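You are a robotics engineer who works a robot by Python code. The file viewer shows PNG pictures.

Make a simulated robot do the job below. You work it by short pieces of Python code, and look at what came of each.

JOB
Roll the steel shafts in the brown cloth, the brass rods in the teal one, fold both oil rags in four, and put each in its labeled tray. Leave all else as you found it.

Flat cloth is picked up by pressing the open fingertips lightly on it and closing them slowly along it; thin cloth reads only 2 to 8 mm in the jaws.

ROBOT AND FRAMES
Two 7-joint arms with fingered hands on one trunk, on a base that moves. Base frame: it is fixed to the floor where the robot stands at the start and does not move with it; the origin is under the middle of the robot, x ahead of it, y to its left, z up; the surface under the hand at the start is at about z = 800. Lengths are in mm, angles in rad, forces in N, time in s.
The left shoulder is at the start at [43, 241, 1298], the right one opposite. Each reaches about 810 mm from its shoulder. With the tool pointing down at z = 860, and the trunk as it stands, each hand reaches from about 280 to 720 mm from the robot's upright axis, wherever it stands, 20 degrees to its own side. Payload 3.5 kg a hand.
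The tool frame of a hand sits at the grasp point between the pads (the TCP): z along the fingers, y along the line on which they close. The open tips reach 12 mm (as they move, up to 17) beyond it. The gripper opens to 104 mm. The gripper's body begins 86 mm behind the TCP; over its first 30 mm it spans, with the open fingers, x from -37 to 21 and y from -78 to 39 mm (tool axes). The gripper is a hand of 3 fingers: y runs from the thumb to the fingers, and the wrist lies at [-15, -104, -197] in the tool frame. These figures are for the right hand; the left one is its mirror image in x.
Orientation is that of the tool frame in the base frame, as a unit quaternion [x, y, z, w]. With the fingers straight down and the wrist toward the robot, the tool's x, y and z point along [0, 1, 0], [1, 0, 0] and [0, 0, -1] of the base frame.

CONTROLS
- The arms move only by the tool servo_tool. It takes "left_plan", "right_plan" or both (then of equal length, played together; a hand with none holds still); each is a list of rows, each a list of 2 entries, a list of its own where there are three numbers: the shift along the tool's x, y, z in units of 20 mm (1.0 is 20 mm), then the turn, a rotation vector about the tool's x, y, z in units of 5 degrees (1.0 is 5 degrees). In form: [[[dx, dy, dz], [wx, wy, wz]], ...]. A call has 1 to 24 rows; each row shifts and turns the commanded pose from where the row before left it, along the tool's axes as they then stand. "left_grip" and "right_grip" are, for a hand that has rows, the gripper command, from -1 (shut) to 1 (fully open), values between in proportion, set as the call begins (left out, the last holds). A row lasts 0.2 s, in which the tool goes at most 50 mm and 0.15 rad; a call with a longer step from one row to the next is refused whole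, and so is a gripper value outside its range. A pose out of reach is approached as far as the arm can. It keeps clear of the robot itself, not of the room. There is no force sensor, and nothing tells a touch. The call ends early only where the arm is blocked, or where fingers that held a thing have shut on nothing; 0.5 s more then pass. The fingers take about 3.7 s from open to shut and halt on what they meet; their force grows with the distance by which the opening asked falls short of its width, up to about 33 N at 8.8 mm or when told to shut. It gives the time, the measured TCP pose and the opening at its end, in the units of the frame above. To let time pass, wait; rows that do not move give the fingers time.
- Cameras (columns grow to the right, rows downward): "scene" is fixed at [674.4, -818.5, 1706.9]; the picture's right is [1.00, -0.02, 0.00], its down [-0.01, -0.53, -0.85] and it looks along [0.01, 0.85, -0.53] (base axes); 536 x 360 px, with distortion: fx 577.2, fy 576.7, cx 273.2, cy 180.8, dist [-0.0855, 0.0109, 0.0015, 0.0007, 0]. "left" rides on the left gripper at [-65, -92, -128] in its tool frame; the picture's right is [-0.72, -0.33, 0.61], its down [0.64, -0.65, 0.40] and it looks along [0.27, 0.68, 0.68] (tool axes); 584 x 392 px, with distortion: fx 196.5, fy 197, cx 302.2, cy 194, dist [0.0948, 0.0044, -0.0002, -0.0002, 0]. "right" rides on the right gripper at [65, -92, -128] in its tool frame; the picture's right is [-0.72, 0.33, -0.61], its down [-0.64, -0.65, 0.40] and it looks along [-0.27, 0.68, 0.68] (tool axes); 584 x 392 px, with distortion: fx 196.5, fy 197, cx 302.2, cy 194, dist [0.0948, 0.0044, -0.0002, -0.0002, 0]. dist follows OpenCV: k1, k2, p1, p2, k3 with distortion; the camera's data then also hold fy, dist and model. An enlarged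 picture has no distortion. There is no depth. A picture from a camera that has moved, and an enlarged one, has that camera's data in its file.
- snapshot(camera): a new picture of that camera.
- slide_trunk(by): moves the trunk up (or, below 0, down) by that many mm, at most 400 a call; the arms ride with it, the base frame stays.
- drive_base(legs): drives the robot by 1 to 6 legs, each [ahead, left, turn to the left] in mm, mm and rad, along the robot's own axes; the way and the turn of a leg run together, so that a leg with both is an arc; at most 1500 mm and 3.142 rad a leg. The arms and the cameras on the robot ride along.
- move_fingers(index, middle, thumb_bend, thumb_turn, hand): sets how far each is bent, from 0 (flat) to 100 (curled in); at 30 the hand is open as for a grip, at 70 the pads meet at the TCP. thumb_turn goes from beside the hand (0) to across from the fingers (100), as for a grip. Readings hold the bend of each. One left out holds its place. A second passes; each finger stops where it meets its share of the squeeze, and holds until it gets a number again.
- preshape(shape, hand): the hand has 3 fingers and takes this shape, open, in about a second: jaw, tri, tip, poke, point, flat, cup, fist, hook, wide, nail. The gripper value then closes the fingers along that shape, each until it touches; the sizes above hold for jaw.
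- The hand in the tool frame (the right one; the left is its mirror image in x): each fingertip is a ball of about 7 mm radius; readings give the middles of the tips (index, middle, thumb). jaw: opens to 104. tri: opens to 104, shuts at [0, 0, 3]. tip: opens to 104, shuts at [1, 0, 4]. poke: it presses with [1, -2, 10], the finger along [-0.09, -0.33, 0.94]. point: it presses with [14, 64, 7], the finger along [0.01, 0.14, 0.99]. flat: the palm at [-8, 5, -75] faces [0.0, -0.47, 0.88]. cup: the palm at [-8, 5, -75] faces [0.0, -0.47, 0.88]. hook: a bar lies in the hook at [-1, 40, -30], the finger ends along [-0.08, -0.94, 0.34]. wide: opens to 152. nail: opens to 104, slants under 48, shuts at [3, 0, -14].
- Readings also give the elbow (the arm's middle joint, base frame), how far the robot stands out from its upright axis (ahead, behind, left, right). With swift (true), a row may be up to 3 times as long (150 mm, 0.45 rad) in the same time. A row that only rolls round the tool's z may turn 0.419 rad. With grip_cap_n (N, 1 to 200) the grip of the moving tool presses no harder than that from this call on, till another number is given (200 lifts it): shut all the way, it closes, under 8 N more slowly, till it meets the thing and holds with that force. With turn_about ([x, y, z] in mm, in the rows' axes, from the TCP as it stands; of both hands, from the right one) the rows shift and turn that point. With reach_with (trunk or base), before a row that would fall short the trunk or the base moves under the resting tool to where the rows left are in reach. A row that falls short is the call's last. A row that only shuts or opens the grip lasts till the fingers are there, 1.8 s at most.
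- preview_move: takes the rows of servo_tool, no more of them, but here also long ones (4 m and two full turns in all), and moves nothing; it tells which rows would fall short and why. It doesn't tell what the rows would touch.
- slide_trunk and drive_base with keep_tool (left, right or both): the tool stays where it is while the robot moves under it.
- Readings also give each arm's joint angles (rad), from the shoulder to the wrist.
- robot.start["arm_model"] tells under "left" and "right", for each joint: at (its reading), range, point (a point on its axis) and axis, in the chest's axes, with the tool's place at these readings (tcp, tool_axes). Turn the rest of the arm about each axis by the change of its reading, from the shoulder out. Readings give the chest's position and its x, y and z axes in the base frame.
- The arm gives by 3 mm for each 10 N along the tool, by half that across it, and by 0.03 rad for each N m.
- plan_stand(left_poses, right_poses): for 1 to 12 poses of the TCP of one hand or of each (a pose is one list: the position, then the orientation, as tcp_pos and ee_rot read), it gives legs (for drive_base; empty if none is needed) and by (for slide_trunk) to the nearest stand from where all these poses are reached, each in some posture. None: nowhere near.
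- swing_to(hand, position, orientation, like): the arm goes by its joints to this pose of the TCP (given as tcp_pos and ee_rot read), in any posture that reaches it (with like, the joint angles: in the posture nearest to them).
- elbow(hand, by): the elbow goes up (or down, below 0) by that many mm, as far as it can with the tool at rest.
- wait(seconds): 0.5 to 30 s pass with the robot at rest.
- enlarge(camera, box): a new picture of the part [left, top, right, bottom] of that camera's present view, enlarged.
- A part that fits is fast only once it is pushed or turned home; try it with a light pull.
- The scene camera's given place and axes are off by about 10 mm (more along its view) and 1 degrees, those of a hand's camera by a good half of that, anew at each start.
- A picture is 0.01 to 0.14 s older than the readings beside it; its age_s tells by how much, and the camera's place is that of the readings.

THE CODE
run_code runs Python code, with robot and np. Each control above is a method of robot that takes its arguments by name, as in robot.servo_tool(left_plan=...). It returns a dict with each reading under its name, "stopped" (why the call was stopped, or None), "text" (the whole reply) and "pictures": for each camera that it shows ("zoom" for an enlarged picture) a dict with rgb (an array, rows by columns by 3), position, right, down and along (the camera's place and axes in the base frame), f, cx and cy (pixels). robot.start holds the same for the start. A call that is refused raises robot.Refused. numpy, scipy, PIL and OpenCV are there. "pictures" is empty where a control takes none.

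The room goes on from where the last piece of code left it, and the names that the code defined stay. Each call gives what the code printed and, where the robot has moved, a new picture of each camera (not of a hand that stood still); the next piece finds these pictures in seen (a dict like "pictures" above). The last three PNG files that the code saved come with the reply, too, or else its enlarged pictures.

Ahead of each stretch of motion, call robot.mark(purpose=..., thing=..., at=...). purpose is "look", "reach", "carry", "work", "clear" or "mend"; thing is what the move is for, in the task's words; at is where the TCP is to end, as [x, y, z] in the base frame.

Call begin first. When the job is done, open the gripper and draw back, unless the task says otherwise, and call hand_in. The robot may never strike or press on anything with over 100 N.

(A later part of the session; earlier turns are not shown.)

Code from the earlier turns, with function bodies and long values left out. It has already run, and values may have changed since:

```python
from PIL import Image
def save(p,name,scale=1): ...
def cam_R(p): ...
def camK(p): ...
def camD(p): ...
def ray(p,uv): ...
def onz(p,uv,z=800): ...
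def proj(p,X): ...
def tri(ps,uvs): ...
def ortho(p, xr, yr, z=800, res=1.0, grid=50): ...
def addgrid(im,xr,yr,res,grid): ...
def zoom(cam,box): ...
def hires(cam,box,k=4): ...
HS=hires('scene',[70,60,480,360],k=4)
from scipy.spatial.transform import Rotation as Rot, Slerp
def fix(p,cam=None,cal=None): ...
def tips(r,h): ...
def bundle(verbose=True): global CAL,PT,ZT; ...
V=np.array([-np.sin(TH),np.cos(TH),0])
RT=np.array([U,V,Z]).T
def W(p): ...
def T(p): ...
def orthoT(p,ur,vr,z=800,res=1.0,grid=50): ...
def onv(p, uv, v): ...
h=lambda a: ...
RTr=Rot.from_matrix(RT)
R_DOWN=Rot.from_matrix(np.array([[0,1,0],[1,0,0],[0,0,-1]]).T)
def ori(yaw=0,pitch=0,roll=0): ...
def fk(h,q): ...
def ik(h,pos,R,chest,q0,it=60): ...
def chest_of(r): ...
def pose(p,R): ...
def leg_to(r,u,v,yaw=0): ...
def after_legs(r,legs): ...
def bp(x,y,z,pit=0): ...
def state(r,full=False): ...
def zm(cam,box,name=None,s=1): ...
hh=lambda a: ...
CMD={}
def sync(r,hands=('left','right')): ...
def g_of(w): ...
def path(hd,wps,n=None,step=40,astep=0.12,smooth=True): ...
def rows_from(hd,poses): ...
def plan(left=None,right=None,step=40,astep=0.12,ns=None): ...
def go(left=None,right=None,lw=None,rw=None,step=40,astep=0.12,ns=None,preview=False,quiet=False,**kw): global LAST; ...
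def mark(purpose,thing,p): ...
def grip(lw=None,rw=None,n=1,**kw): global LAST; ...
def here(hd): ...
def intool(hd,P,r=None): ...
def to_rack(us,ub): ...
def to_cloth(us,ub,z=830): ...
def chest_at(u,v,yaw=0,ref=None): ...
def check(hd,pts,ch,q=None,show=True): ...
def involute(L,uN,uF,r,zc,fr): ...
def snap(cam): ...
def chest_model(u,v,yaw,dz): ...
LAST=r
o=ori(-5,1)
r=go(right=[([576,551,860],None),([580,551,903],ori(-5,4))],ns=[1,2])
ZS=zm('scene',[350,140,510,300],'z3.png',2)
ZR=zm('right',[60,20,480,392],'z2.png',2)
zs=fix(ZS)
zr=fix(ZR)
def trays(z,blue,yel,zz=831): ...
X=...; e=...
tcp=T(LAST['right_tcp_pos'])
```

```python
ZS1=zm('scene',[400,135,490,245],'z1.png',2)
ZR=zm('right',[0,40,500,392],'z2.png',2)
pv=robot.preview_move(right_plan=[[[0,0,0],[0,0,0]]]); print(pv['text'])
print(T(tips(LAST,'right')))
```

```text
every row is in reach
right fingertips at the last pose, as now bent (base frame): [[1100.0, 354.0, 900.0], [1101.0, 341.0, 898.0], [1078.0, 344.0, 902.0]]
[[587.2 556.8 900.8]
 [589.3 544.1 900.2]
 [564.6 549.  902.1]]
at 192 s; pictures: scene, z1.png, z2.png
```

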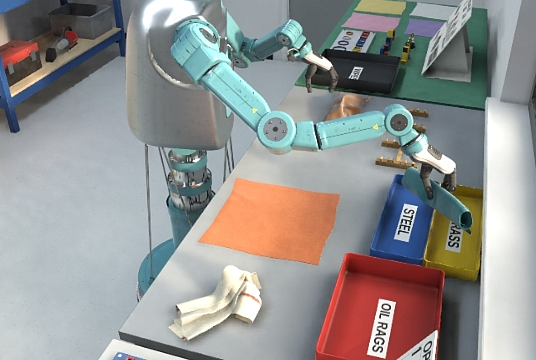

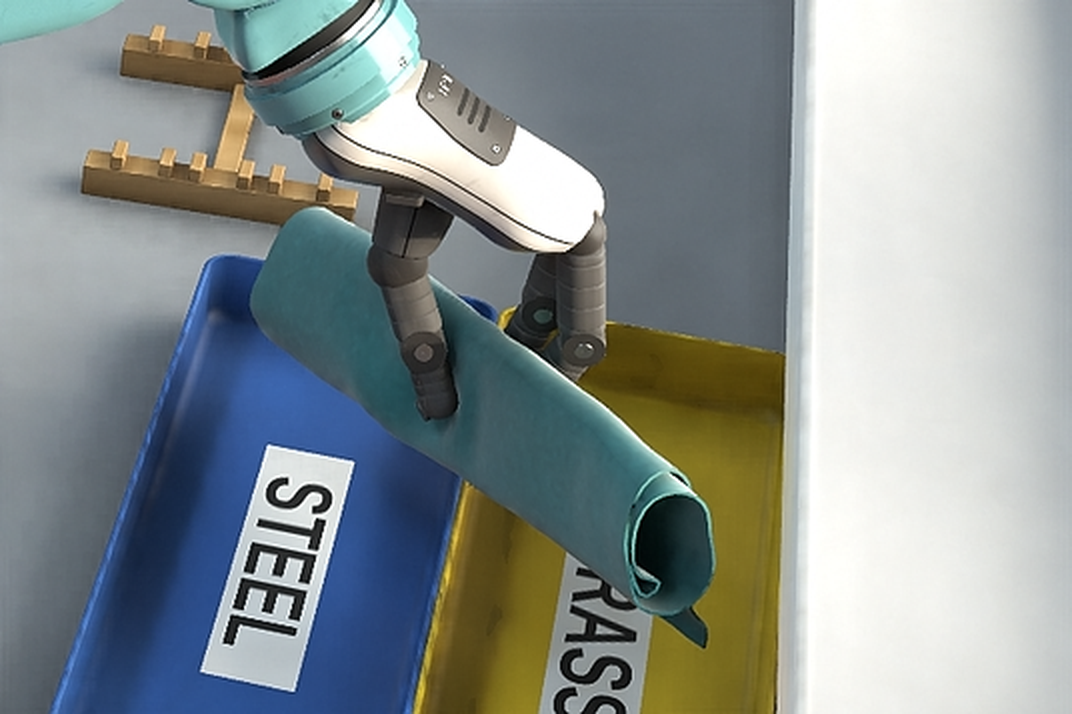

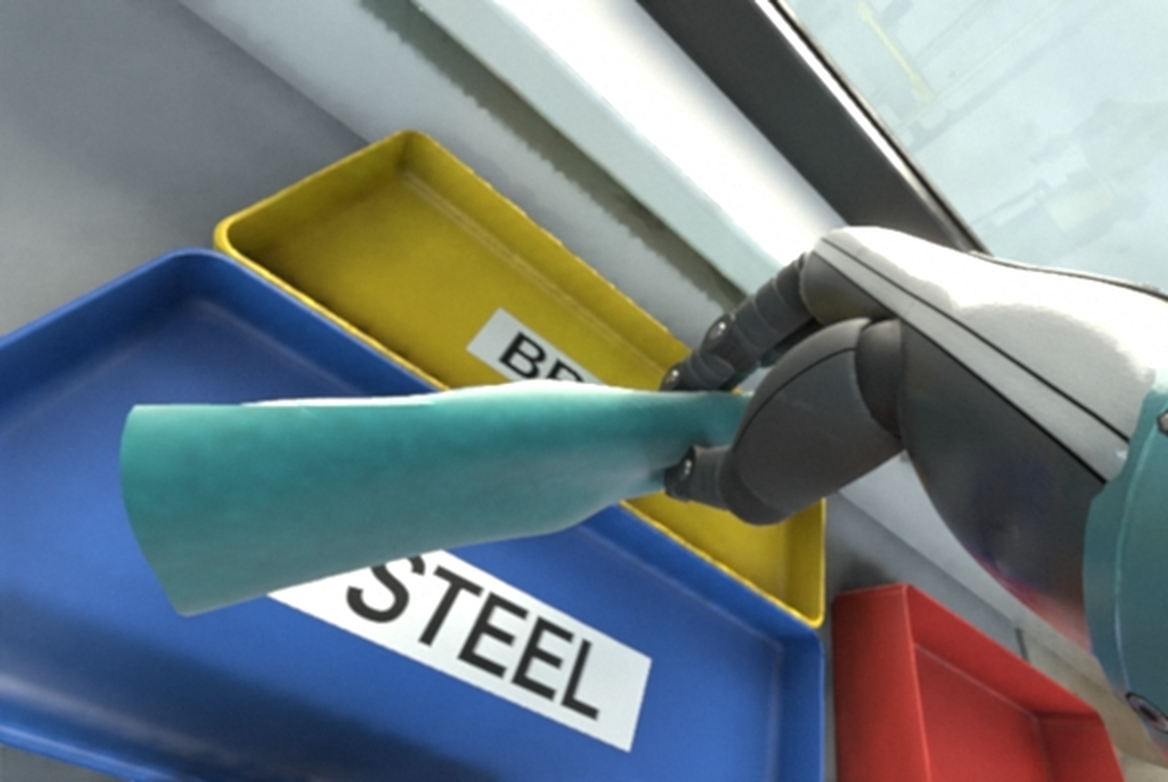

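```python
zs=fix(ZS1);zr=fix(ZR)
P={}
for nm,a,b in (('Ltop',(312,208),(133,408)),('Lbot',(262,332),(186,614))):
    X,e=tri([zs,zr],[a,b]);P[nm]=T(X);print(nm,T(X),np.round(e,1))
Lm=(P['Ltop']+P['Lbot'])/2
# right end: on the scene ray, 281 mm from the left end
for nm,uv,ref in (('Rtop',(668,478),'Ltop'),('Rbot',(668,614),'Lbot')):
    d=ray(zs,uv)[0]@RT;o=T(zs['position']);ts=np.linspace(1200,2000,1601);Q=o+ts[:,None]*d
    dist=np.linalg.norm(Q-P[ref],axis=1);i=np.argmin(np.abs(dist[:np.argmin(dist)]-279));P[nm]=Q[i];print(nm,Q[i])
for k in P: print(k,intool('right',P[k]))
ax=(P['Ltop']+P['Lbot']-P['Rtop']-P['Rbot']);ax/=np.linalg.norm(ax);print('yaw',np.degrees(np.arctan2(-ax[0],ax[1])),'tilt',np.degrees(np.arcsin(ax[2])))
print('tail',onv(zs,[(704,648)],P['Rbot'][1]+8))
for (u,v,yaw,dz) in ((-209,767,22,-190),(-209,800,33,-100),(-209,800,33,-160),(-209,840,33,-160)):
    print(u,v,yaw,dz)
    for pt in (5,12): check('right',[([600,551,900],ori(-25,pt)),([635,551,832],ori(-33,pt))],chest_model(u,v,yaw,dz))
```

```text
Ltop [507.9 668.4 898.8] [3.5 3.5]
Lbot [491.  641.9 850. ] [2.2 2.2]
Rtop [645.  431.9 954.3]
Rbot [654.1 422.2 904.7]
Ltop [110.4 -82.6  -0.2]
Lbot [  82.4 -100.5   47.4]
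Rtop [-113.    78.3  -44.9]
Rbot [-122.    84.7    5.3]
yaw 33.36573435270067 tilt -11.404264460046218
tail [[669.1 430.2 887.2]]
-209 767 22 -190
right [600, 551, 900] err 0.0 0.0 [1.2, 0.62, -0.38, 1.11, 0.2, -1.46, 0.75] elbow [233.0, 505.0, 994.0]
right [635, 551, 832] err 0.2 0.0 [1.34, 0.47, -0.45, 0.59, 0.05, -1.17, 0.88] elbow [249.0, 558.0, 1015.0]
right [600, 551, 900] err 0.1 0.0 [1.11, 0.65, -0.38, 1.24, 0.12, -1.42, 0.82] elbow [222.0, 495.0, 976.0]
right [635, 551, 832] err 0.0 0.0 [1.21, 0.49, -0.44, 0.79, -0.05, -1.19, 0.98] elbow [237.0, 545.0, 985.0]
-209 800 33 -100
right [600, 551, 900] err 0.2 0.0 [0.75, 0.89, -0.19, 1.13, 0.31, -1.24, 0.82] elbow [216.0, 514.0, 1054.0]
right [635, 551, 832] err 0.1 0.0 [1.06, 0.68, -0.31, 0.48, 0.1, -0.92, 0.9] elbow [251.0, 593.0, 1074.0]
right [600, 551, 900] err 0.0 0.0 [0.64, 0.9, -0.17, 1.25, 0.21, -1.19, 0.94] elbow [202.0, 503.0, 1042.0]
right [635, 551, 832] err 0.2 0.0 [0.9, 0.7, -0.29, 0.7, -0.02, -0.95, 1.05] elbow [233.0, 576.0, 1046.0]
-209 800 33 -160
right [600, 551, 900] err 0.2 0.0 [0.81, 0.97, -0.15, 1.27, 0.38, -1.4, 0.79] elbow [228.0, 504.0, 1011.0]
right [635, 551, 832] err 0.0 0.0 [0.98, 0.8, -0.26, 0.86, 0.19, -1.19, 0.88] elbow [249.0, 558.0, 1007.0]
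right [600, 551, 900] err 0.0 0.0 [0.69, 0.98, -0.12, 1.39, 0.29, -1.34, 0.9] elbow [215.0, 491.0, 1002.0]
right [635, 551, 832] err 0.0 0.0 [0.86, 0.81, -0.25, 1.01, 0.08, -1.17, 1.0] elbow [236.0, 547.0, 989.0]
-209 840 33 -160
right [600, 551, 900] err 0.0 0.0 [0.75, 1.03, -0.1, 1.23, 0.45, -1.33, 0.74] elbow [220.0, 525.0, 1019.0]
right [635, 551, 832] err 0.0 0.0 [0.96, 0.86, -0.23, 0.82, 0.24, -1.13, 0.82] elbow [246.0, 581.0, 1013.0]
right [600, 551, 900] err 0.0 0.0 [0.61, 1.05, -0.06, 1.36, 0.37, -1.26, 0.86] elbow [205.0, 510.0, 1011.0]
right [635, 551, 832] err 0.0 0.0 [0.82, 0.88, -0.21, 0.98, 0.15, -1.11, 0.96] elbow [231.0, 568.0, 995.0]
at 192 s; pictures: none, as the robot has not moved
```

```python
PT_={k:intool('right',P[k]) for k in P}
Rcur=Rot.from_quat(LAST['right_ee_rot'])
axw=RT@ax; tgt=RT@np.array([np.sin(np.radians(2)),np.cos(np.radians(2)),0])
Rz=Rot.from_euler('z',-(33.37+2),degrees=True); a2=Rz.apply(axw)
Rt_=Rot.from_rotvec(np.cross(a2,tgt)/np.linalg.norm(np.cross(a2,tgt))*np.arccos(a2@tgt))
def Rp(p): return Rot.from_rotvec(-tgt*np.radians(p))*Rt_*Rz*Rcur
for p in (0,10): 
    Rq=Rp(p); print(p,(RTr.inv()*Rq*R_DOWN.inv()).as_euler('ZYX',degrees=True)*[1,-1,1],{k:RTr.inv().apply(Rq.apply(v)).round(0).tolist() for k,v in PT_.items()})
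    check('right',[([630,556,890],Rq),([642,556,830],Rq)],chest_model(-209,800,33,-100))
    check('right',[([630,556,890],Rq),([642,556,830],Rq)],chest_model(-207,800,36,-100))
```

```text
0 [-40.5  -3.1   9. ] {'Ltop': [9.0, 136.0, 22.0], 'Lbot': [-20.0, 134.0, -28.0], 'Rtop': [-16.0, -142.0, 22.0], 'Rbot': [-14.0, -145.0, -29.0]}
right [630, 556, 890] err 0.1 0.0 [1.04, 0.76, -0.19, 0.69, 0.24, -1.17, 0.93] elbow [249.0, 567.0, 1082.0]
right [642, 556, 830] err 10.7 0.6 [1.29, 0.64, -0.17, 0.09, 0.09, -0.78, 0.85] elbow [256.0, 595.0, 1086.0]
right [630, 556, 890] err 0.1 0.0 [0.92, 0.85, -0.12, 0.81, 0.3, -1.22, 0.95] elbow [250.0, 559.0, 1073.0]
right [642, 556, 830] err 0.2 0.0 [1.12, 0.74, -0.2, 0.31, 0.22, -0.88, 0.89] elbow [270.0, 603.0, 1096.0]
10 [-40.6   4.8  15.3] {'Ltop': [5.0, 136.0, 22.0], 'Lbot': [-15.0, 134.0, -32.0], 'Rtop': [-20.0, -142.0, 20.0], 'Rbot': [-9.0, -145.0, -30.0]}
right [630, 556, 890] err 0.0 0.0 [0.79, 0.8, -0.1, 0.99, 0.21, -1.11, 1.09] elbow [221.0, 537.0, 1045.0]
right [642, 556, 830] err 0.0 0.0 [0.88, 0.71, -0.15, 0.67, 0.15, -0.87, 1.09] elbow [231.0, 567.0, 1047.0]
right [630, 556, 890] err 0.1 0.0 [0.67, 0.87, -0.03, 1.07, 0.25, -1.13, 1.12] elbow [222.0, 530.0, 1043.0]
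right [642, 556, 830] err 0.0 0.0 [0.75, 0.79, -0.08, 0.79, 0.19, -0.91, 1.12] elbow [231.0, 559.0, 1038.0]
at 192 s; pictures: none, as the robot has not moved
```

```python
mark('mend','square the teal roll over the BRASS tray',[630,556,895])
r=robot.drive_base(legs=[leg_to(LAST,-209,800,35)],keep_tool='right'); LAST=r; state(r); sync(r)
r=go(right=[([628,556,898],Rp(10))],ns=[10])
print(r['right_fingertips'])
ZS=zm('scene',[400,135,500,290],'z1.png',2)
ZR=zm('right',[0,40,500,392],'z2.png',2)
```

```text
t 194.2 stopped None base [-204.7  798. ] 34.8
left [  67.6 1195.1  892.7] ypr [35.4  1.  -0.1] w 55.5 bend [48.0, 48.0, 49.0, 100.0] tips [[100.2, 1210.1, 889.6], [89.7, 1224.4, 889.5], [38.9, 1174.4, 889.5]] elbow [-266.3 1214.8  955. ]
right [579.2 549.9 903.4] ypr [-4.8  4.   0.3] w 1.8 bend [71.0, 66.0, 64.0, 100.0] tips [[583.2, 555.6, 900.4], [588.2, 544.6, 897.0], [566.9, 539.0, 900.4]] elbow [ 194.4  461.4 1068. ]
t 197.1 stopped None base [-204.6  798.2] 34.8
left [  67.8 1195.5  892.6] ypr [35.4  1.  -0.1] w 55.5 bend [48.0, 48.0, 49.0, 100.0] tips [[100.4, 1210.5, 889.5], [89.8, 1224.8, 889.4], [39.1, 1174.8, 889.4]] elbow [-266.3 1214.8  955. ]
right [627.6 556.4 898. ] ypr [-40.7   4.7  14.9] w 1.5 bend [71.0, 66.0, 65.0, 100.0] tips [[633.4, 559.6, 897.3], [633.1, 548.1, 890.8], [610.4, 553.1, 893.5]] elbow [ 221.7  526.7 1044. ]
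  err {'right': [-0.4, 0.4, 0.0]}
[[5.8, 2.2, 2.5], [-4.6, 8.9, 7.0], [-14.2, -11.3, -0.1]]
at 197 s; pictures: scene, right, left, z1.png, z2.png
```

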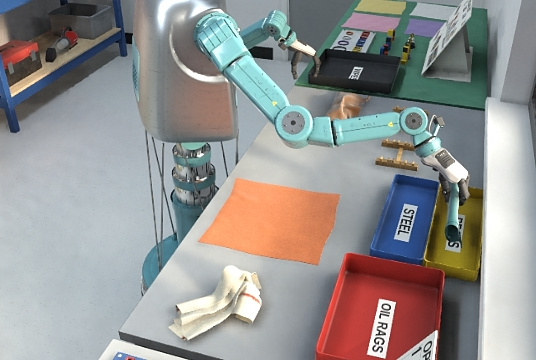

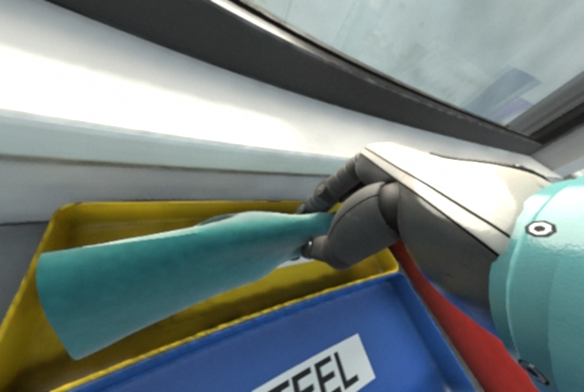

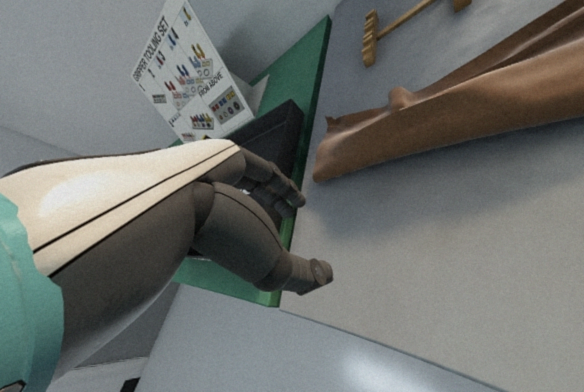

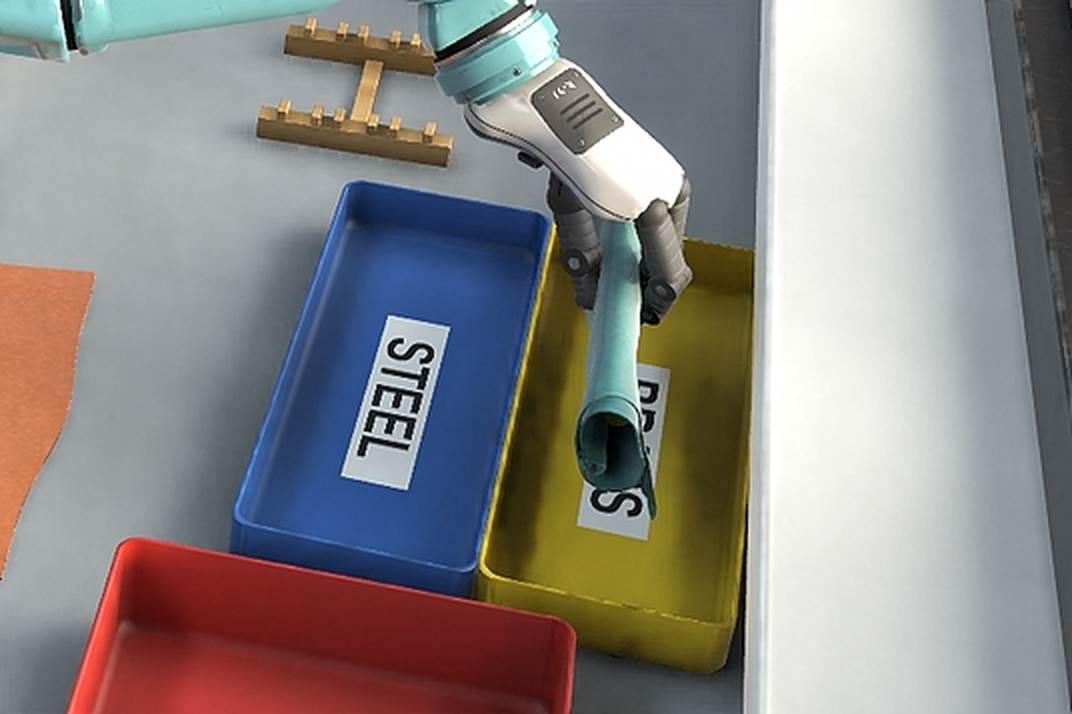

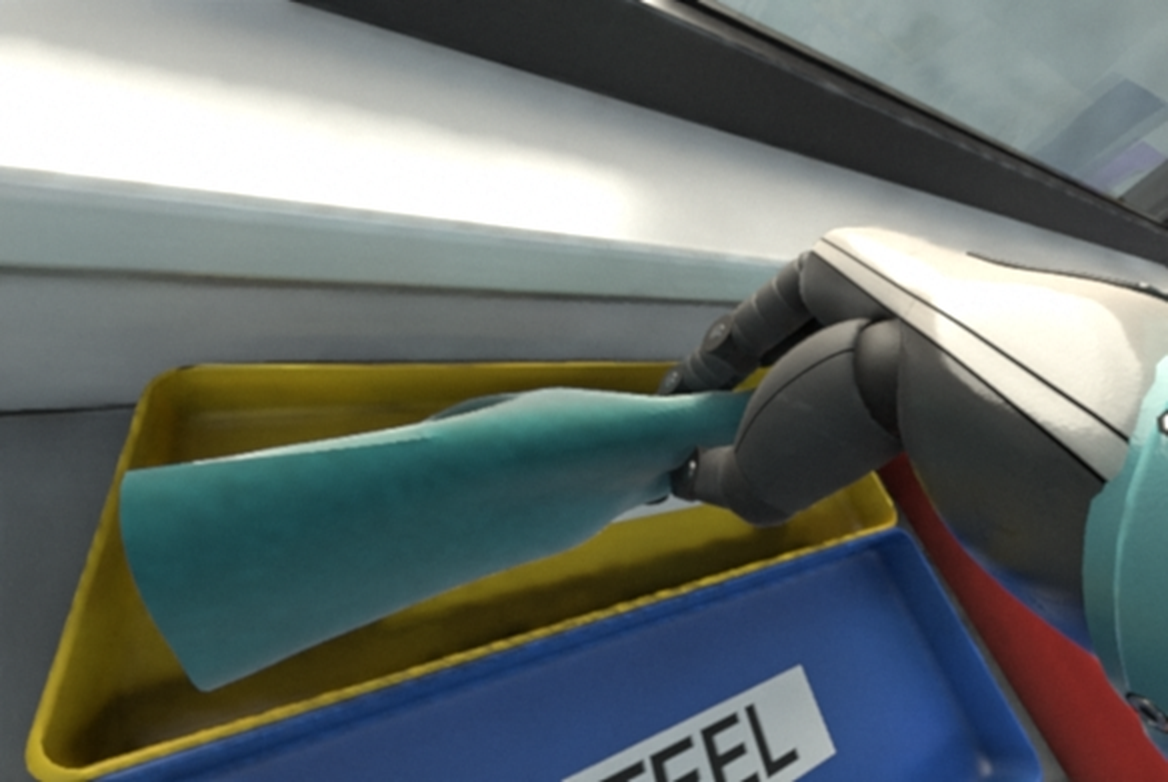

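```python
zs=fix(ZS);zr=fix(ZR)
def line3(p1,a,p2,b):
    n1=np.cross(*ray(p1,a));n2=np.cross(*ray(p2,b));d=np.cross(n1,n2);d/=np.linalg.norm(d)
    X=np.linalg.solve(np.array([n1,n2,V]),[n1@p1['position'],n2@p2['position'],V@W([0,551,0])]);return T(X),d@RT
print('sill top',line3(zs,[(768,100),(752,650)],zr,[(0,170),(760,256)]))
print('sill bottom',line3(zs,[(760,100),(744,650)],zr,[(0,266),(740,300)]))
print('roll top line',line3(zs,[(620,235),(611,395)],zr,[(125,475),(700,398)]))
tcp=T(LAST['right_tcp_pos'])
print('right end',onv(zs,[(610,398),(612,490),(577,440),(645,440),(653,518)],tcp[1]-143))
print('left end',onv(zr,[(124,474),(203,690)],tcp[1]+134))
```

```text
sill top (array([689.9, 551. , 933.6]), array([-0., -1.,  0.]))
sill bottom (array([690.9, 551. , 903.8]), array([-0., -1.,  0.]))
roll top line (array([616.7, 551. , 940.9]), array([ 0., -1.,  0.]))
right end [[621.5 413.4 926.3]
 [631.5 413.4 871.2]
 [610.4 413.4 897.7]
 [641.6 413.4 905.2]
 [653.4 413.4 858.8]]
left end [[621.5 690.4 921.8]
 [596.4 690.4 845.4]]
at 197 s; pictures: none, as the robot has not moved
```

```python
Rq=Rot.from_euler('z',-4.5,degrees=True)*Rp(10)
pts=np.array([[-15,42,-72],[8,42,-72],[-12,40,-30],[6,40,-30],[-12,52,-32],[-20,30,-85]])
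print((RTr.inv()*Rq).apply(pts).round(0))
mark('carry','teal roll to the BRASS tray',[636,556,834])
r=go(right=[([631,556,885],Rq),([633,556,852],None)],ns=[2,4])
ZS=zm('scene',[400,150,500,290],'z1.png',2)
ZR=zm('right',[0,40,500,392],'z2.png',2)
```

```text
[[  2. -49.  69.]
 [ 17. -33.  75.]
 [ 13. -40.  29.]
 [ 25. -28.  34.]
 [ 21. -49.  32.]
 [-13. -46.  79.]]
t 199.0 stopped None base [-204.6  798.2] 34.8
left [  67.9 1195.4  892.6] ypr [35.4  1.  -0.1] w 55.5 bend [48.0, 48.0, 49.0, 100.0] tips [[100.4, 1210.4, 889.5], [89.9, 1224.7, 889.4], [39.2, 1174.7, 889.4]] elbow [-266.3 1214.8  955. ]
right [633.4 556.  852.6] ypr [-45.2   4.7  15.3] w 1.5 bend [71.0, 66.0, 65.0, 100.0] tips [[639.4, 558.8, 851.9], [638.2, 547.4, 845.4], [615.9, 554.1, 848.0]] elbow [ 225.6  549.2 1035. ]
  err {'right': [0.4, -0.0, 0.6]}
at 199 s; pictures: scene, right, z1.png, z2.png
```

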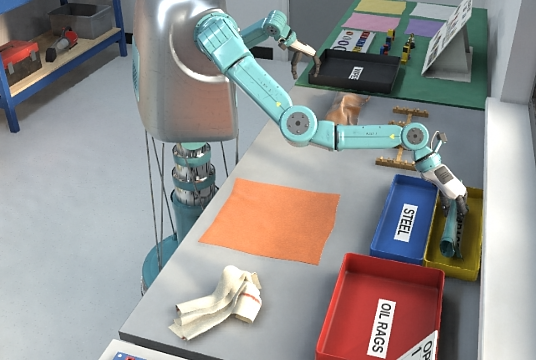

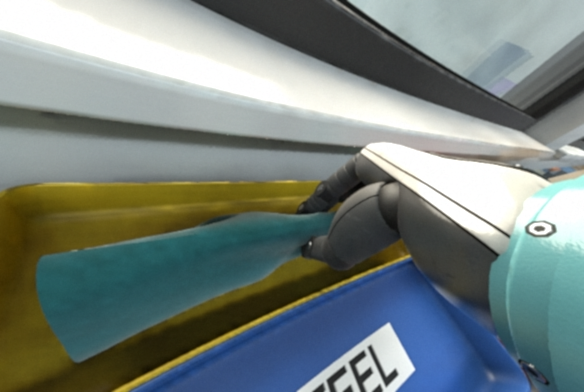

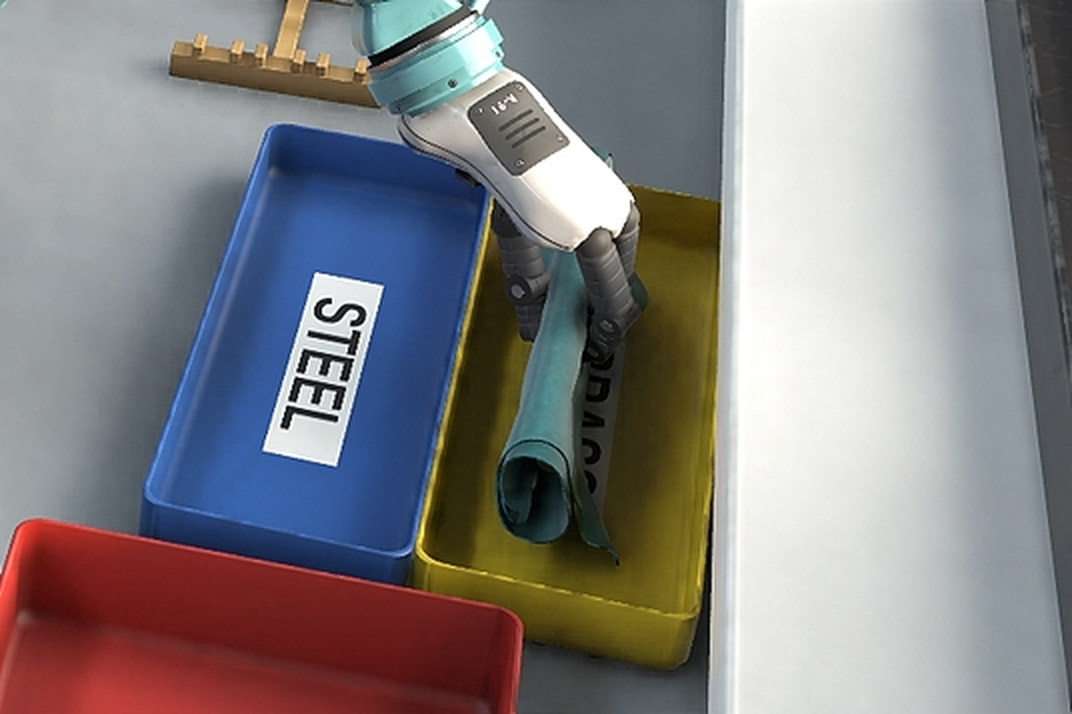

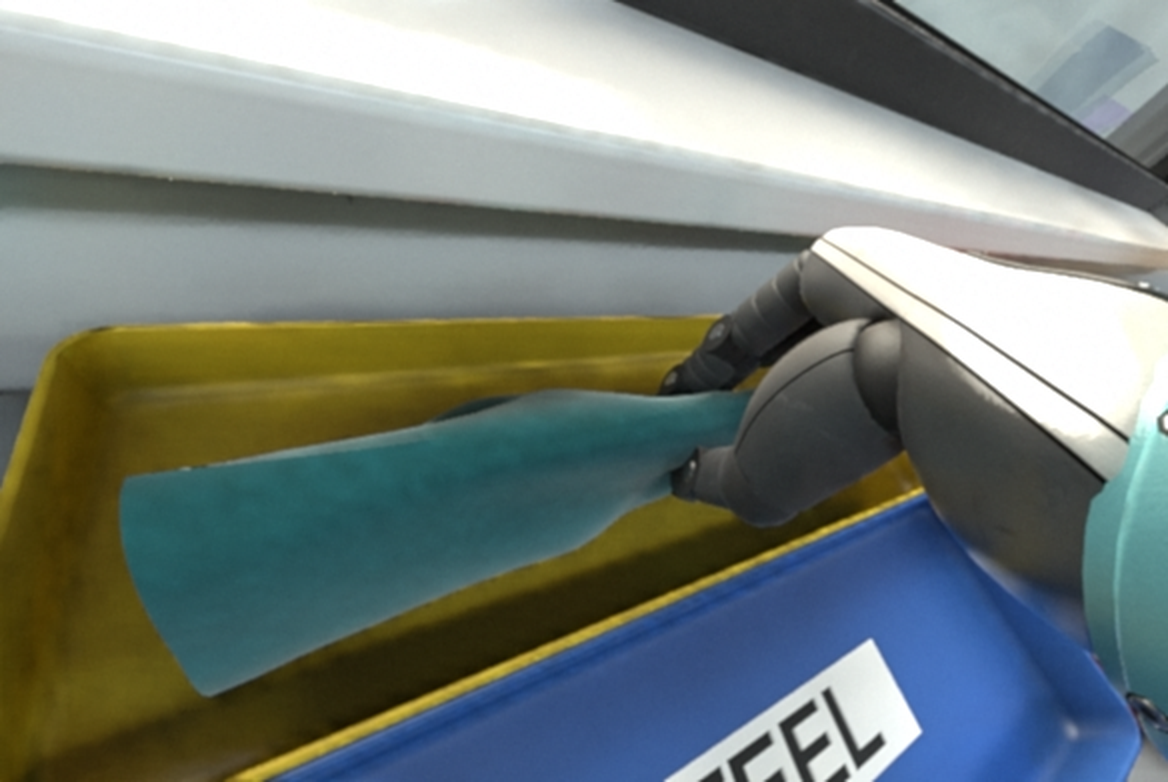

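```python
Rq2=Rot.from_rotvec(-tgt*np.radians(5))*Rq
r=go(right=[([636,556,843],None),([648,556,835],Rq2),([650,556,830],None)],ns=[1,3,2])
ZS1=zm('scene',[425,205,485,270],'z2.png',2)
mark('clear','teal roll',[650,556,830])
r=go(right=[([650,556,828],None)],rw=36,ns=[8])
ZS=zm('scene',[400,150,500,290],'z1.png',2)
ZR=zm('right',[0,40,500,392],'z3.png',2)
```

```text
t 201.0 stopped None base [-204.6  798.2] 34.8
left [  67.6 1195.5  892.6] ypr [35.4  1.  -0.1] w 55.5 bend [48.0, 48.0, 49.0, 100.0] tips [[100.2, 1210.5, 889.5], [89.6, 1224.9, 889.4], [38.9, 1174.8, 889.4]] elbow [-266.3 1214.8  955. ]
right [650.  555.8 832. ] ypr [-45.6   8.3  18.6] w 0.0 bend [71.0, 67.0, 65.0, 100.0] tips [[656.9, 558.5, 830.3], [651.6, 542.7, 824.3], [632.8, 553.1, 825.5]] elbow [ 227.7  561.6 1031.9]
  err {'right': [0.0, -0.2, 2.0]}
t 204.6 stopped None base [-204.6  798.2] 34.8
left [  67.3 1195.6  892.7] ypr [35.4  1.  -0.1] w 55.5 bend [48.0, 48.0, 49.0, 100.0] tips [[99.8, 1210.6, 889.6], [89.3, 1224.9, 889.5], [38.6, 1174.9, 889.5]] elbow [-266.3 1214.8  955. ]
right [650.  555.2 828.6] ypr [-45.4   8.3  18.6] w 30.6 bend [58.0, 55.0, 60.0, 100.0] tips [[671.7, 543.2, 830.1], [663.0, 529.5, 825.2], [635.0, 570.1, 821.7]] elbow [ 228.   563.8 1032. ]
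  err {'right': [0.0, -0.8, 0.6]}
at 205 s; pictures: scene, right, z2.png, z1.png, z3.png
```

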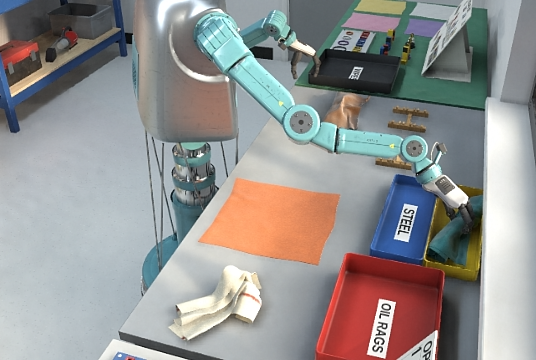

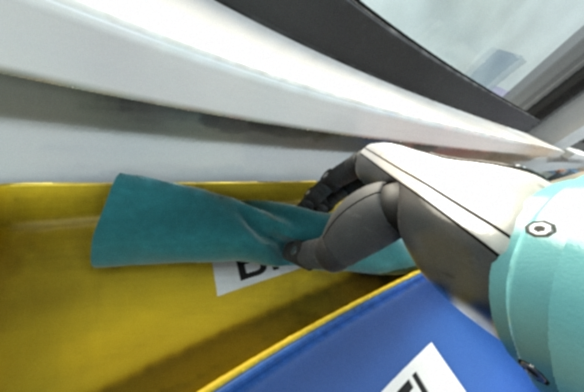

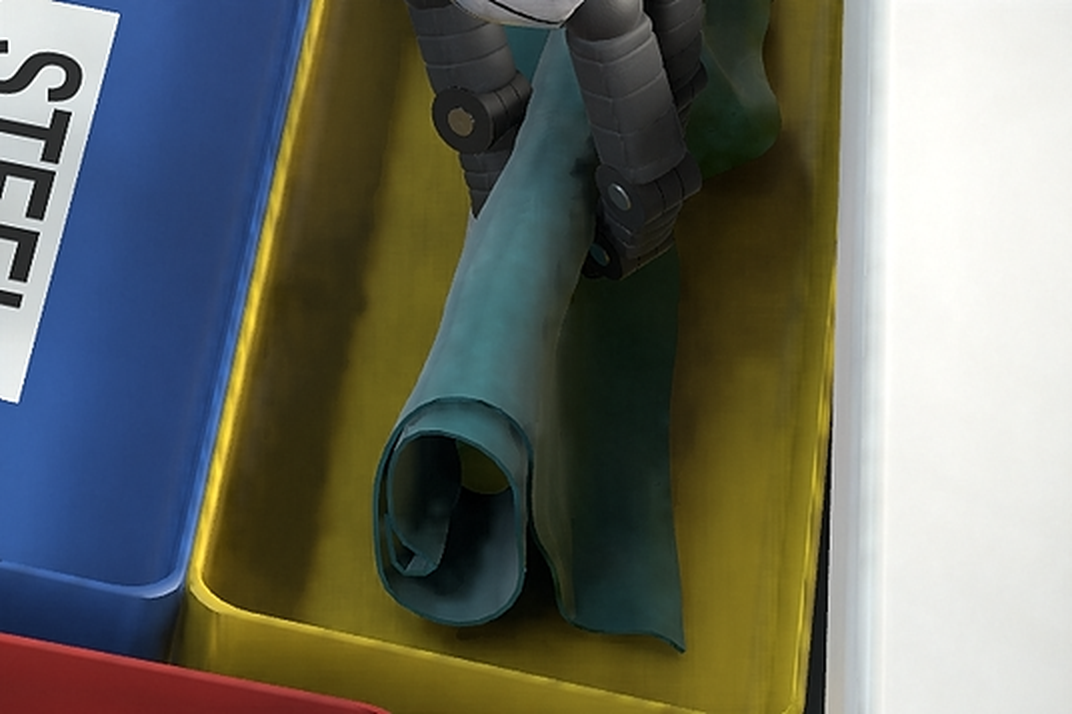

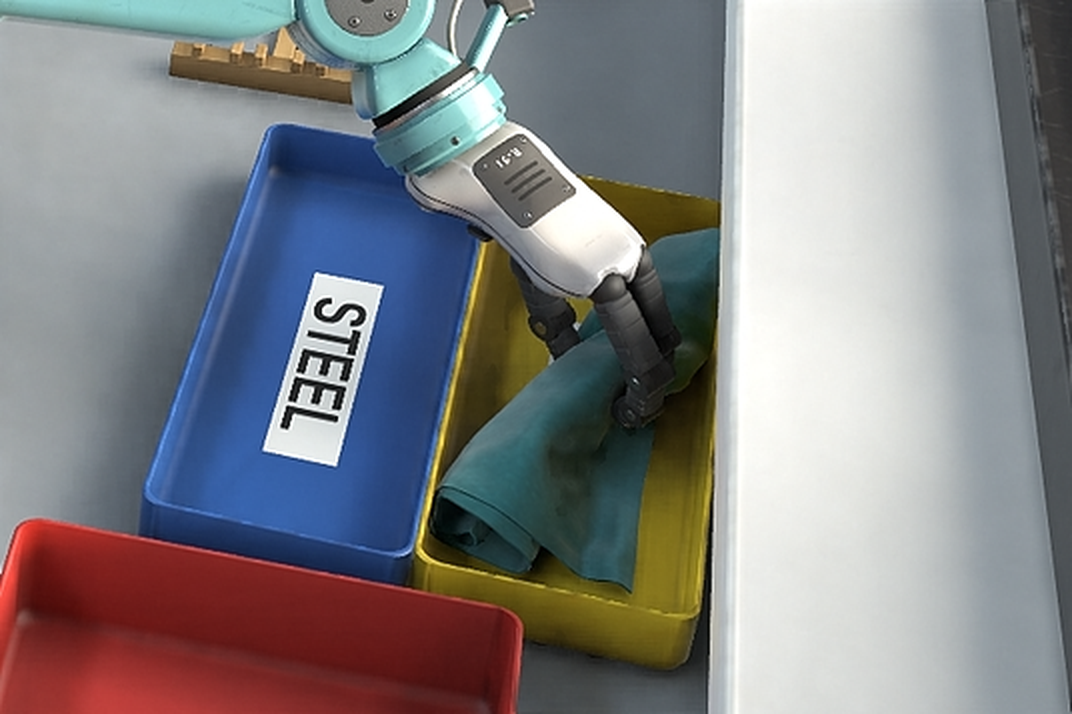

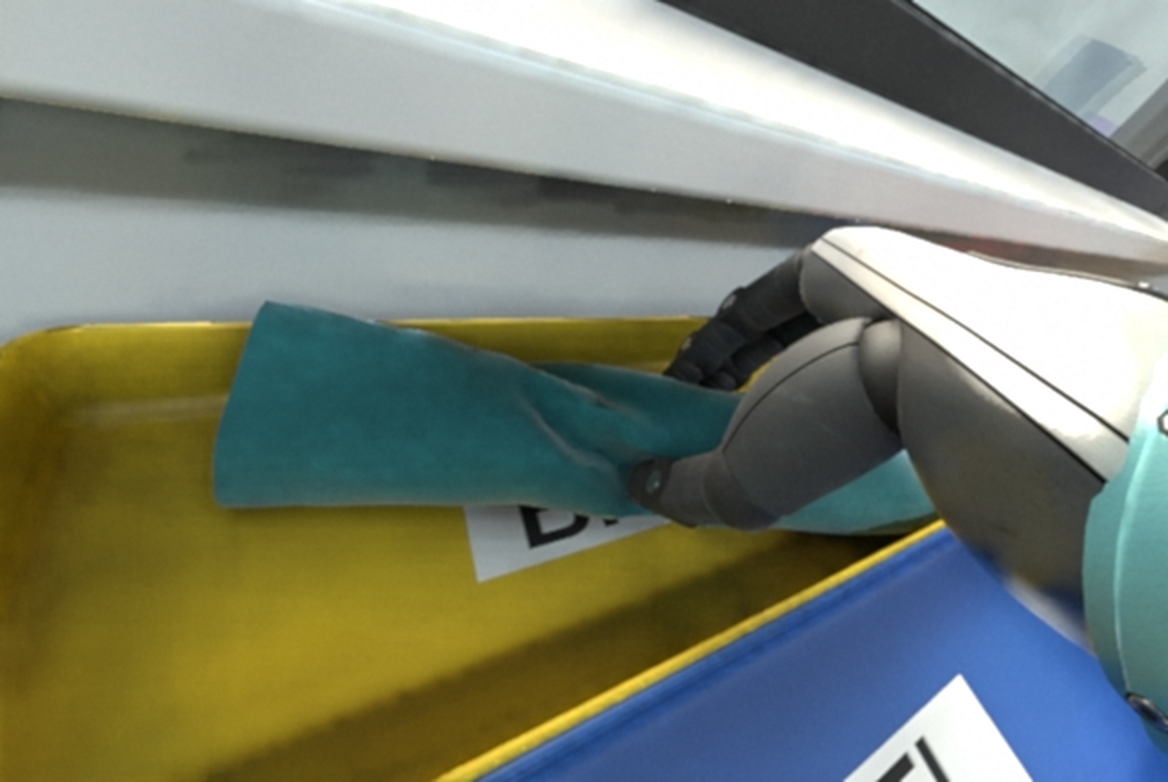

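```python
print(state(LAST))
print({k:(np.round(T(v[0]),1)) for k,v in CMD.items()} if isinstance(CMD,dict) else CMD)
p=snap('scene'); save(p['rgb'],'s.png') if False else None
```

```text
t 204.6 stopped None base [-204.6  798.2] 34.8
left [  67.3 1195.6  892.7] ypr [35.4  1.  -0.1] w 55.5 bend [48.0, 48.0, 49.0, 100.0] tips [[99.8, 1210.6, 889.6], [89.3, 1224.9, 889.5], [38.6, 1174.9, 889.5]] elbow [-266.3 1214.8  955. ]
right [650.  555.2 828.6] ypr [-45.4   8.3  18.6] w 30.6 bend [58.0, 55.0, 60.0, 100.0] tips [[671.7, 543.2, 830.1], [663.0, 529.5, 825.2], [635.0, 570.1, 821.7]] elbow [ 228.   563.8 1032. ]
None
{'left': array([  67.6, 1195.1,  892.7]), 'right': array([650., 556., 828.])}
at 205 s; pictures: none, as the robot has not moved
```

```python
p=snap('scene'); save(p,'s.png',2)
pr=snap('right'); save(pr,'r.png',2)
print(np.round(proj(p,W(np.array([[450,378,830],[450,724,830],[704,378,830],[704,724,830]],float)))))
h=hires('scene',[230,60,420,220],4)
Image.fromarray(orthoT(h,(350,750),(300,800),z=825,res=0.5)).save('o.png')
```

```text
[[369. 250.]
 [391. 174.]
 [481. 271.]
 [483. 189.]]
at 205 s; pictures: s.png, r.png, o.png
```

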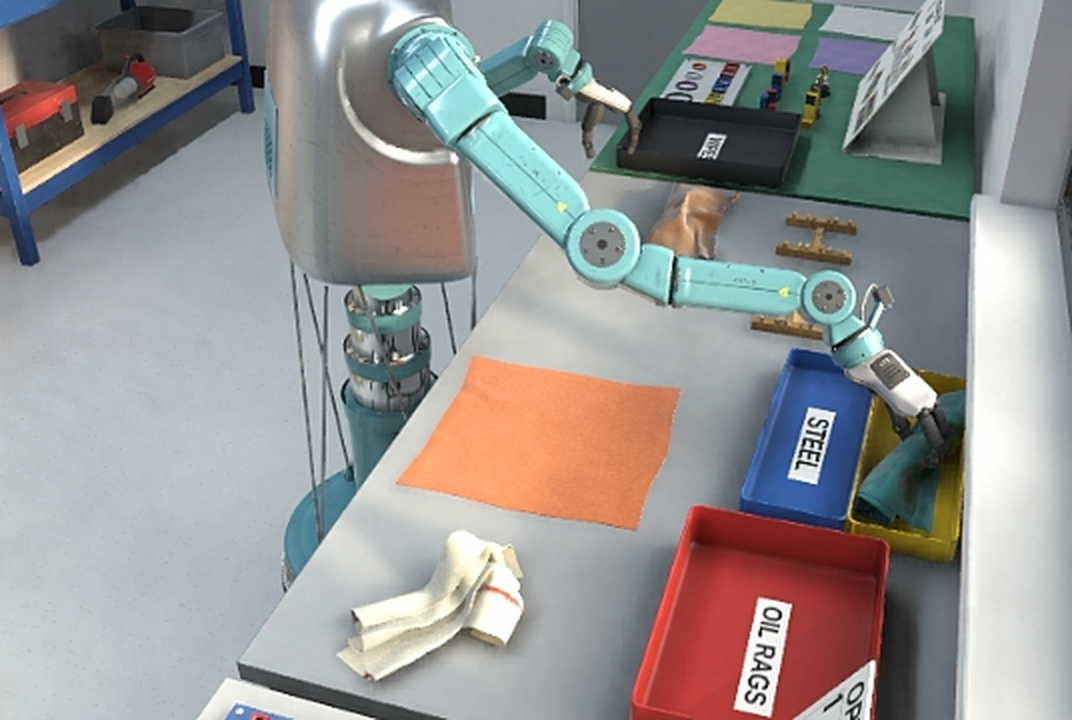

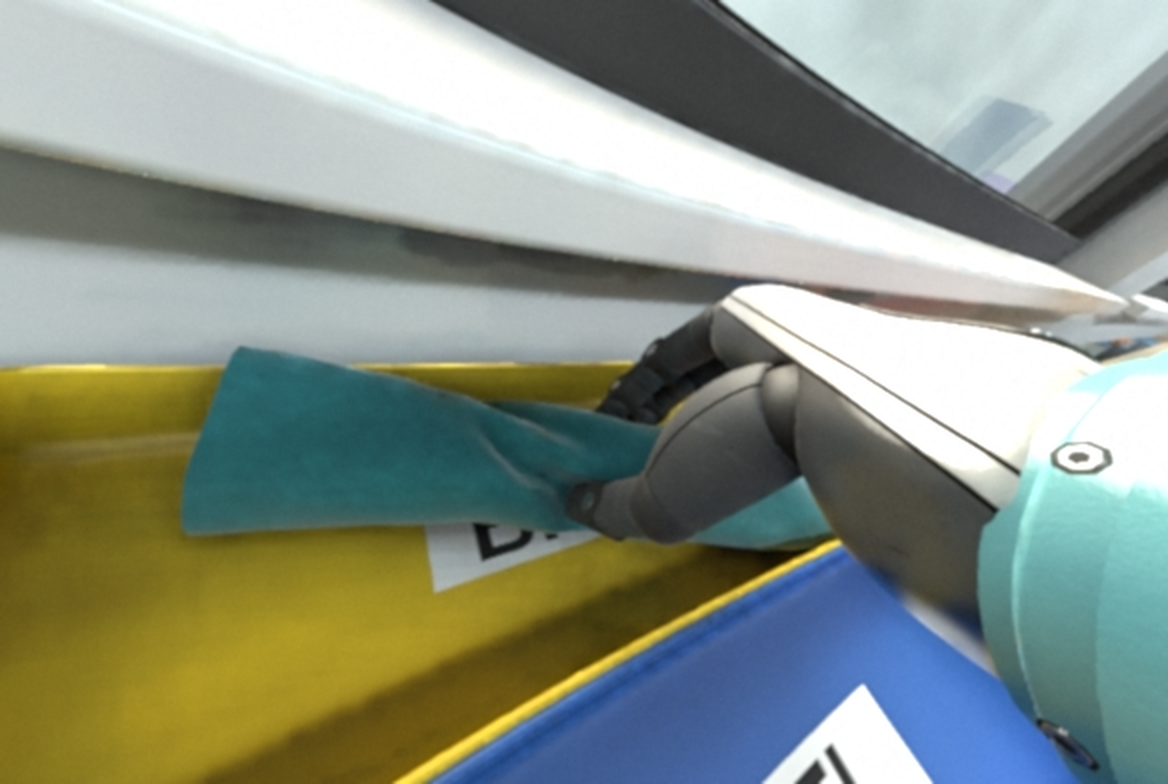

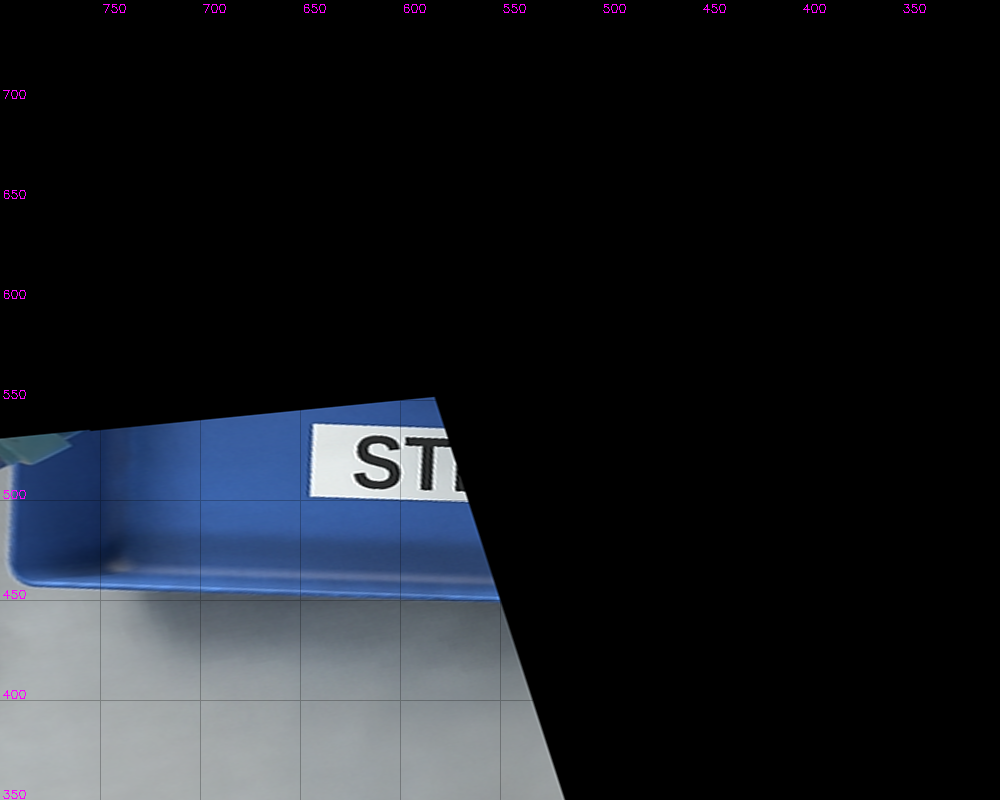

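```python
h=fix(hires('scene',[345,150,500,295],5))
save(h,'s.png',1)
Image.fromarray(orthoT(h,(350,750),(300,800),z=832,res=0.5)).save('o.png')
```

```text
at 205 s; pictures: s.png, o.png
```

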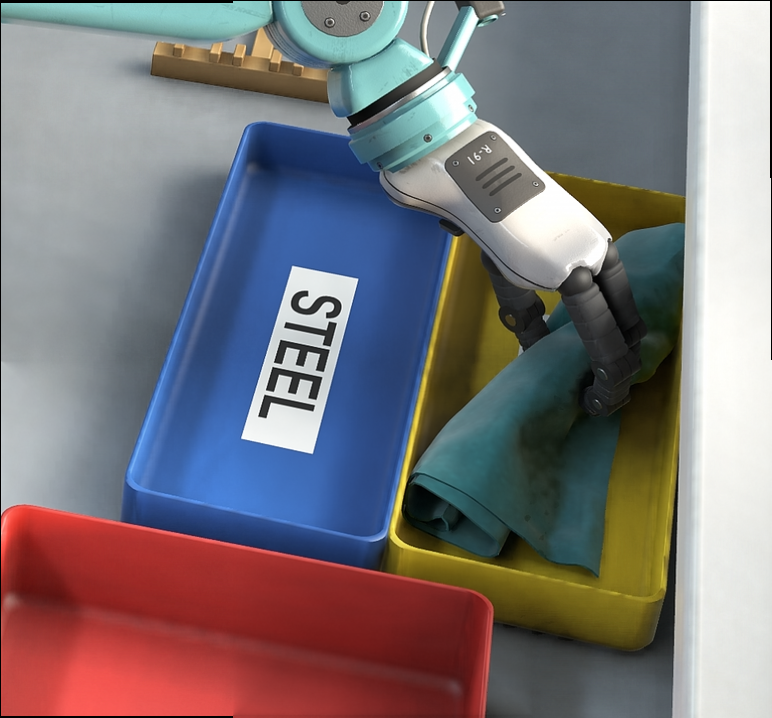

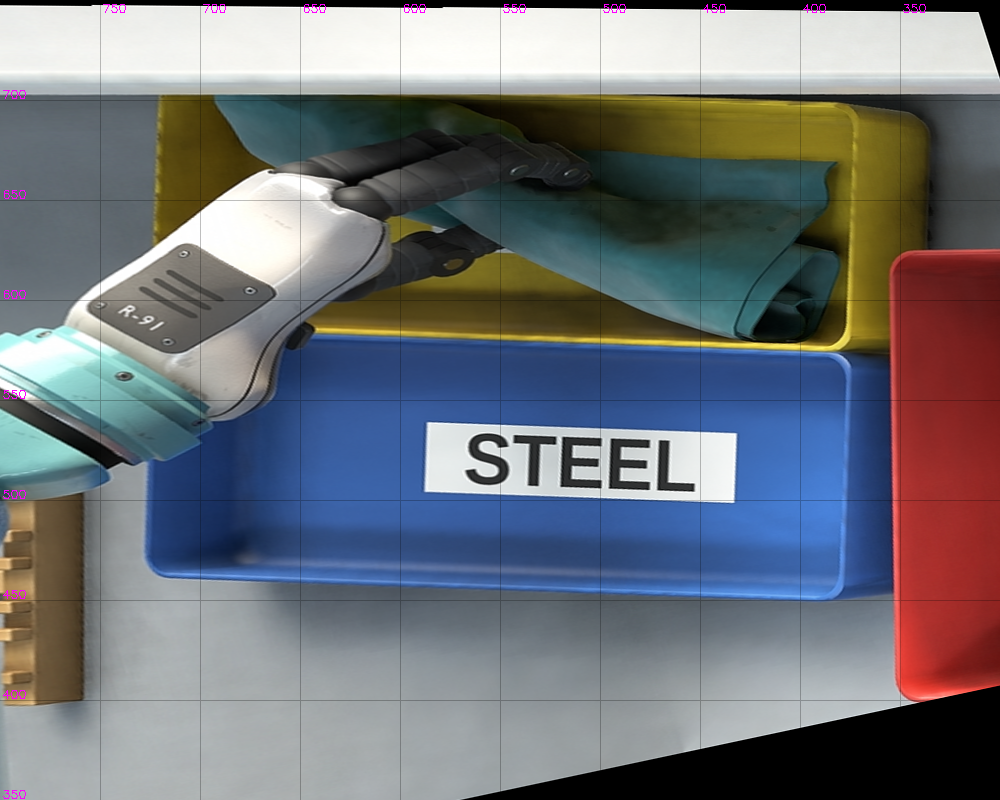

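```python
R0=CMD['right'][1]
for q in [(21,39,-86),(-37,39,-86),(21,39,-116),(21,48,-55),(-28,48,-55)]:
    print(q,np.round(T(CMD['right'][0]+R0.apply(q))))
Rh=ori(-2,3,0)
wp=[(np.array([646,556,856.]),R0),(np.array([567,560,854.]),Rh),(np.array([566,560,825.]),Rh),(np.array([495,560,825.]),ori(0,3,0))]
go(right=wp,ns=[2,7,2,6],preview=True)
```

```text
(21, 39, -86) [663. 532. 921.]
(-37, 39, -86) [625. 492. 903.]
(21, 39, -116) [653. 528. 949.]
(21, 48, -55) [679. 530. 893.]
(-28, 48, -55) [647. 496. 878.]
every row is in reach
right fingertips at the last pose, as now bent (base frame): [[1041.0, 384.0, 823.0], [1039.0, 366.0, 823.0], [996.0, 392.0, 822.0]]
at 205 s; pictures: scene
```

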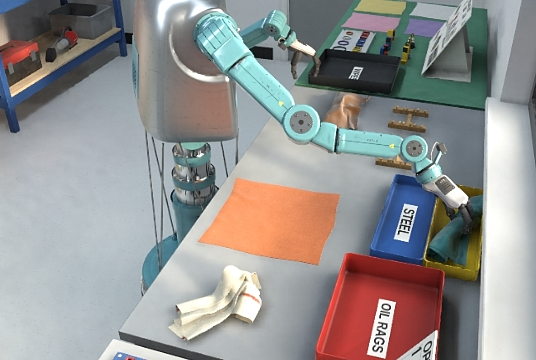

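```python
mark('clear','teal roll with brass rods',[646,556,856])
r=go(right=wp[:1],ns=[3],rw=40,quiet=True)
mark('mend','yellow and blue trays',[566,560,825])
r=go(right=wp[1:2],ns=[7])
h=fix(hires('scene',[345,150,500,295],5))
Image.fromarray(orthoT(h,(350,750),(300,800),z=828,res=0.5)).save('o.png')
save(snap('right'),'r.png',2)
```

```text
t 208.2 stopped None base [-204.6  798.2] 34.8
left [  67.3 1195.6  892.7] ypr [35.4  1.  -0.2] w 55.5 bend [48.0, 48.0, 49.0, 100.0] tips [[99.8, 1210.6, 889.7], [89.3, 1224.9, 889.5], [38.6, 1174.9, 889.5]] elbow [-266.3 1214.8  955. ]
right [567.1 559.5 854.8] ypr [-1.8  3.  -0.5] w 37.8 bend [54.0, 54.0, 55.0, 100.0] tips [[594.2, 564.4, 851.9], [593.6, 547.9, 852.2], [539.7, 560.0, 850.5]] elbow [ 187.4  460.1 1059. ]
  err {'right': [0.1, -0.5, 0.8]}
at 208 s; pictures: scene, right, o.png, r.png
```

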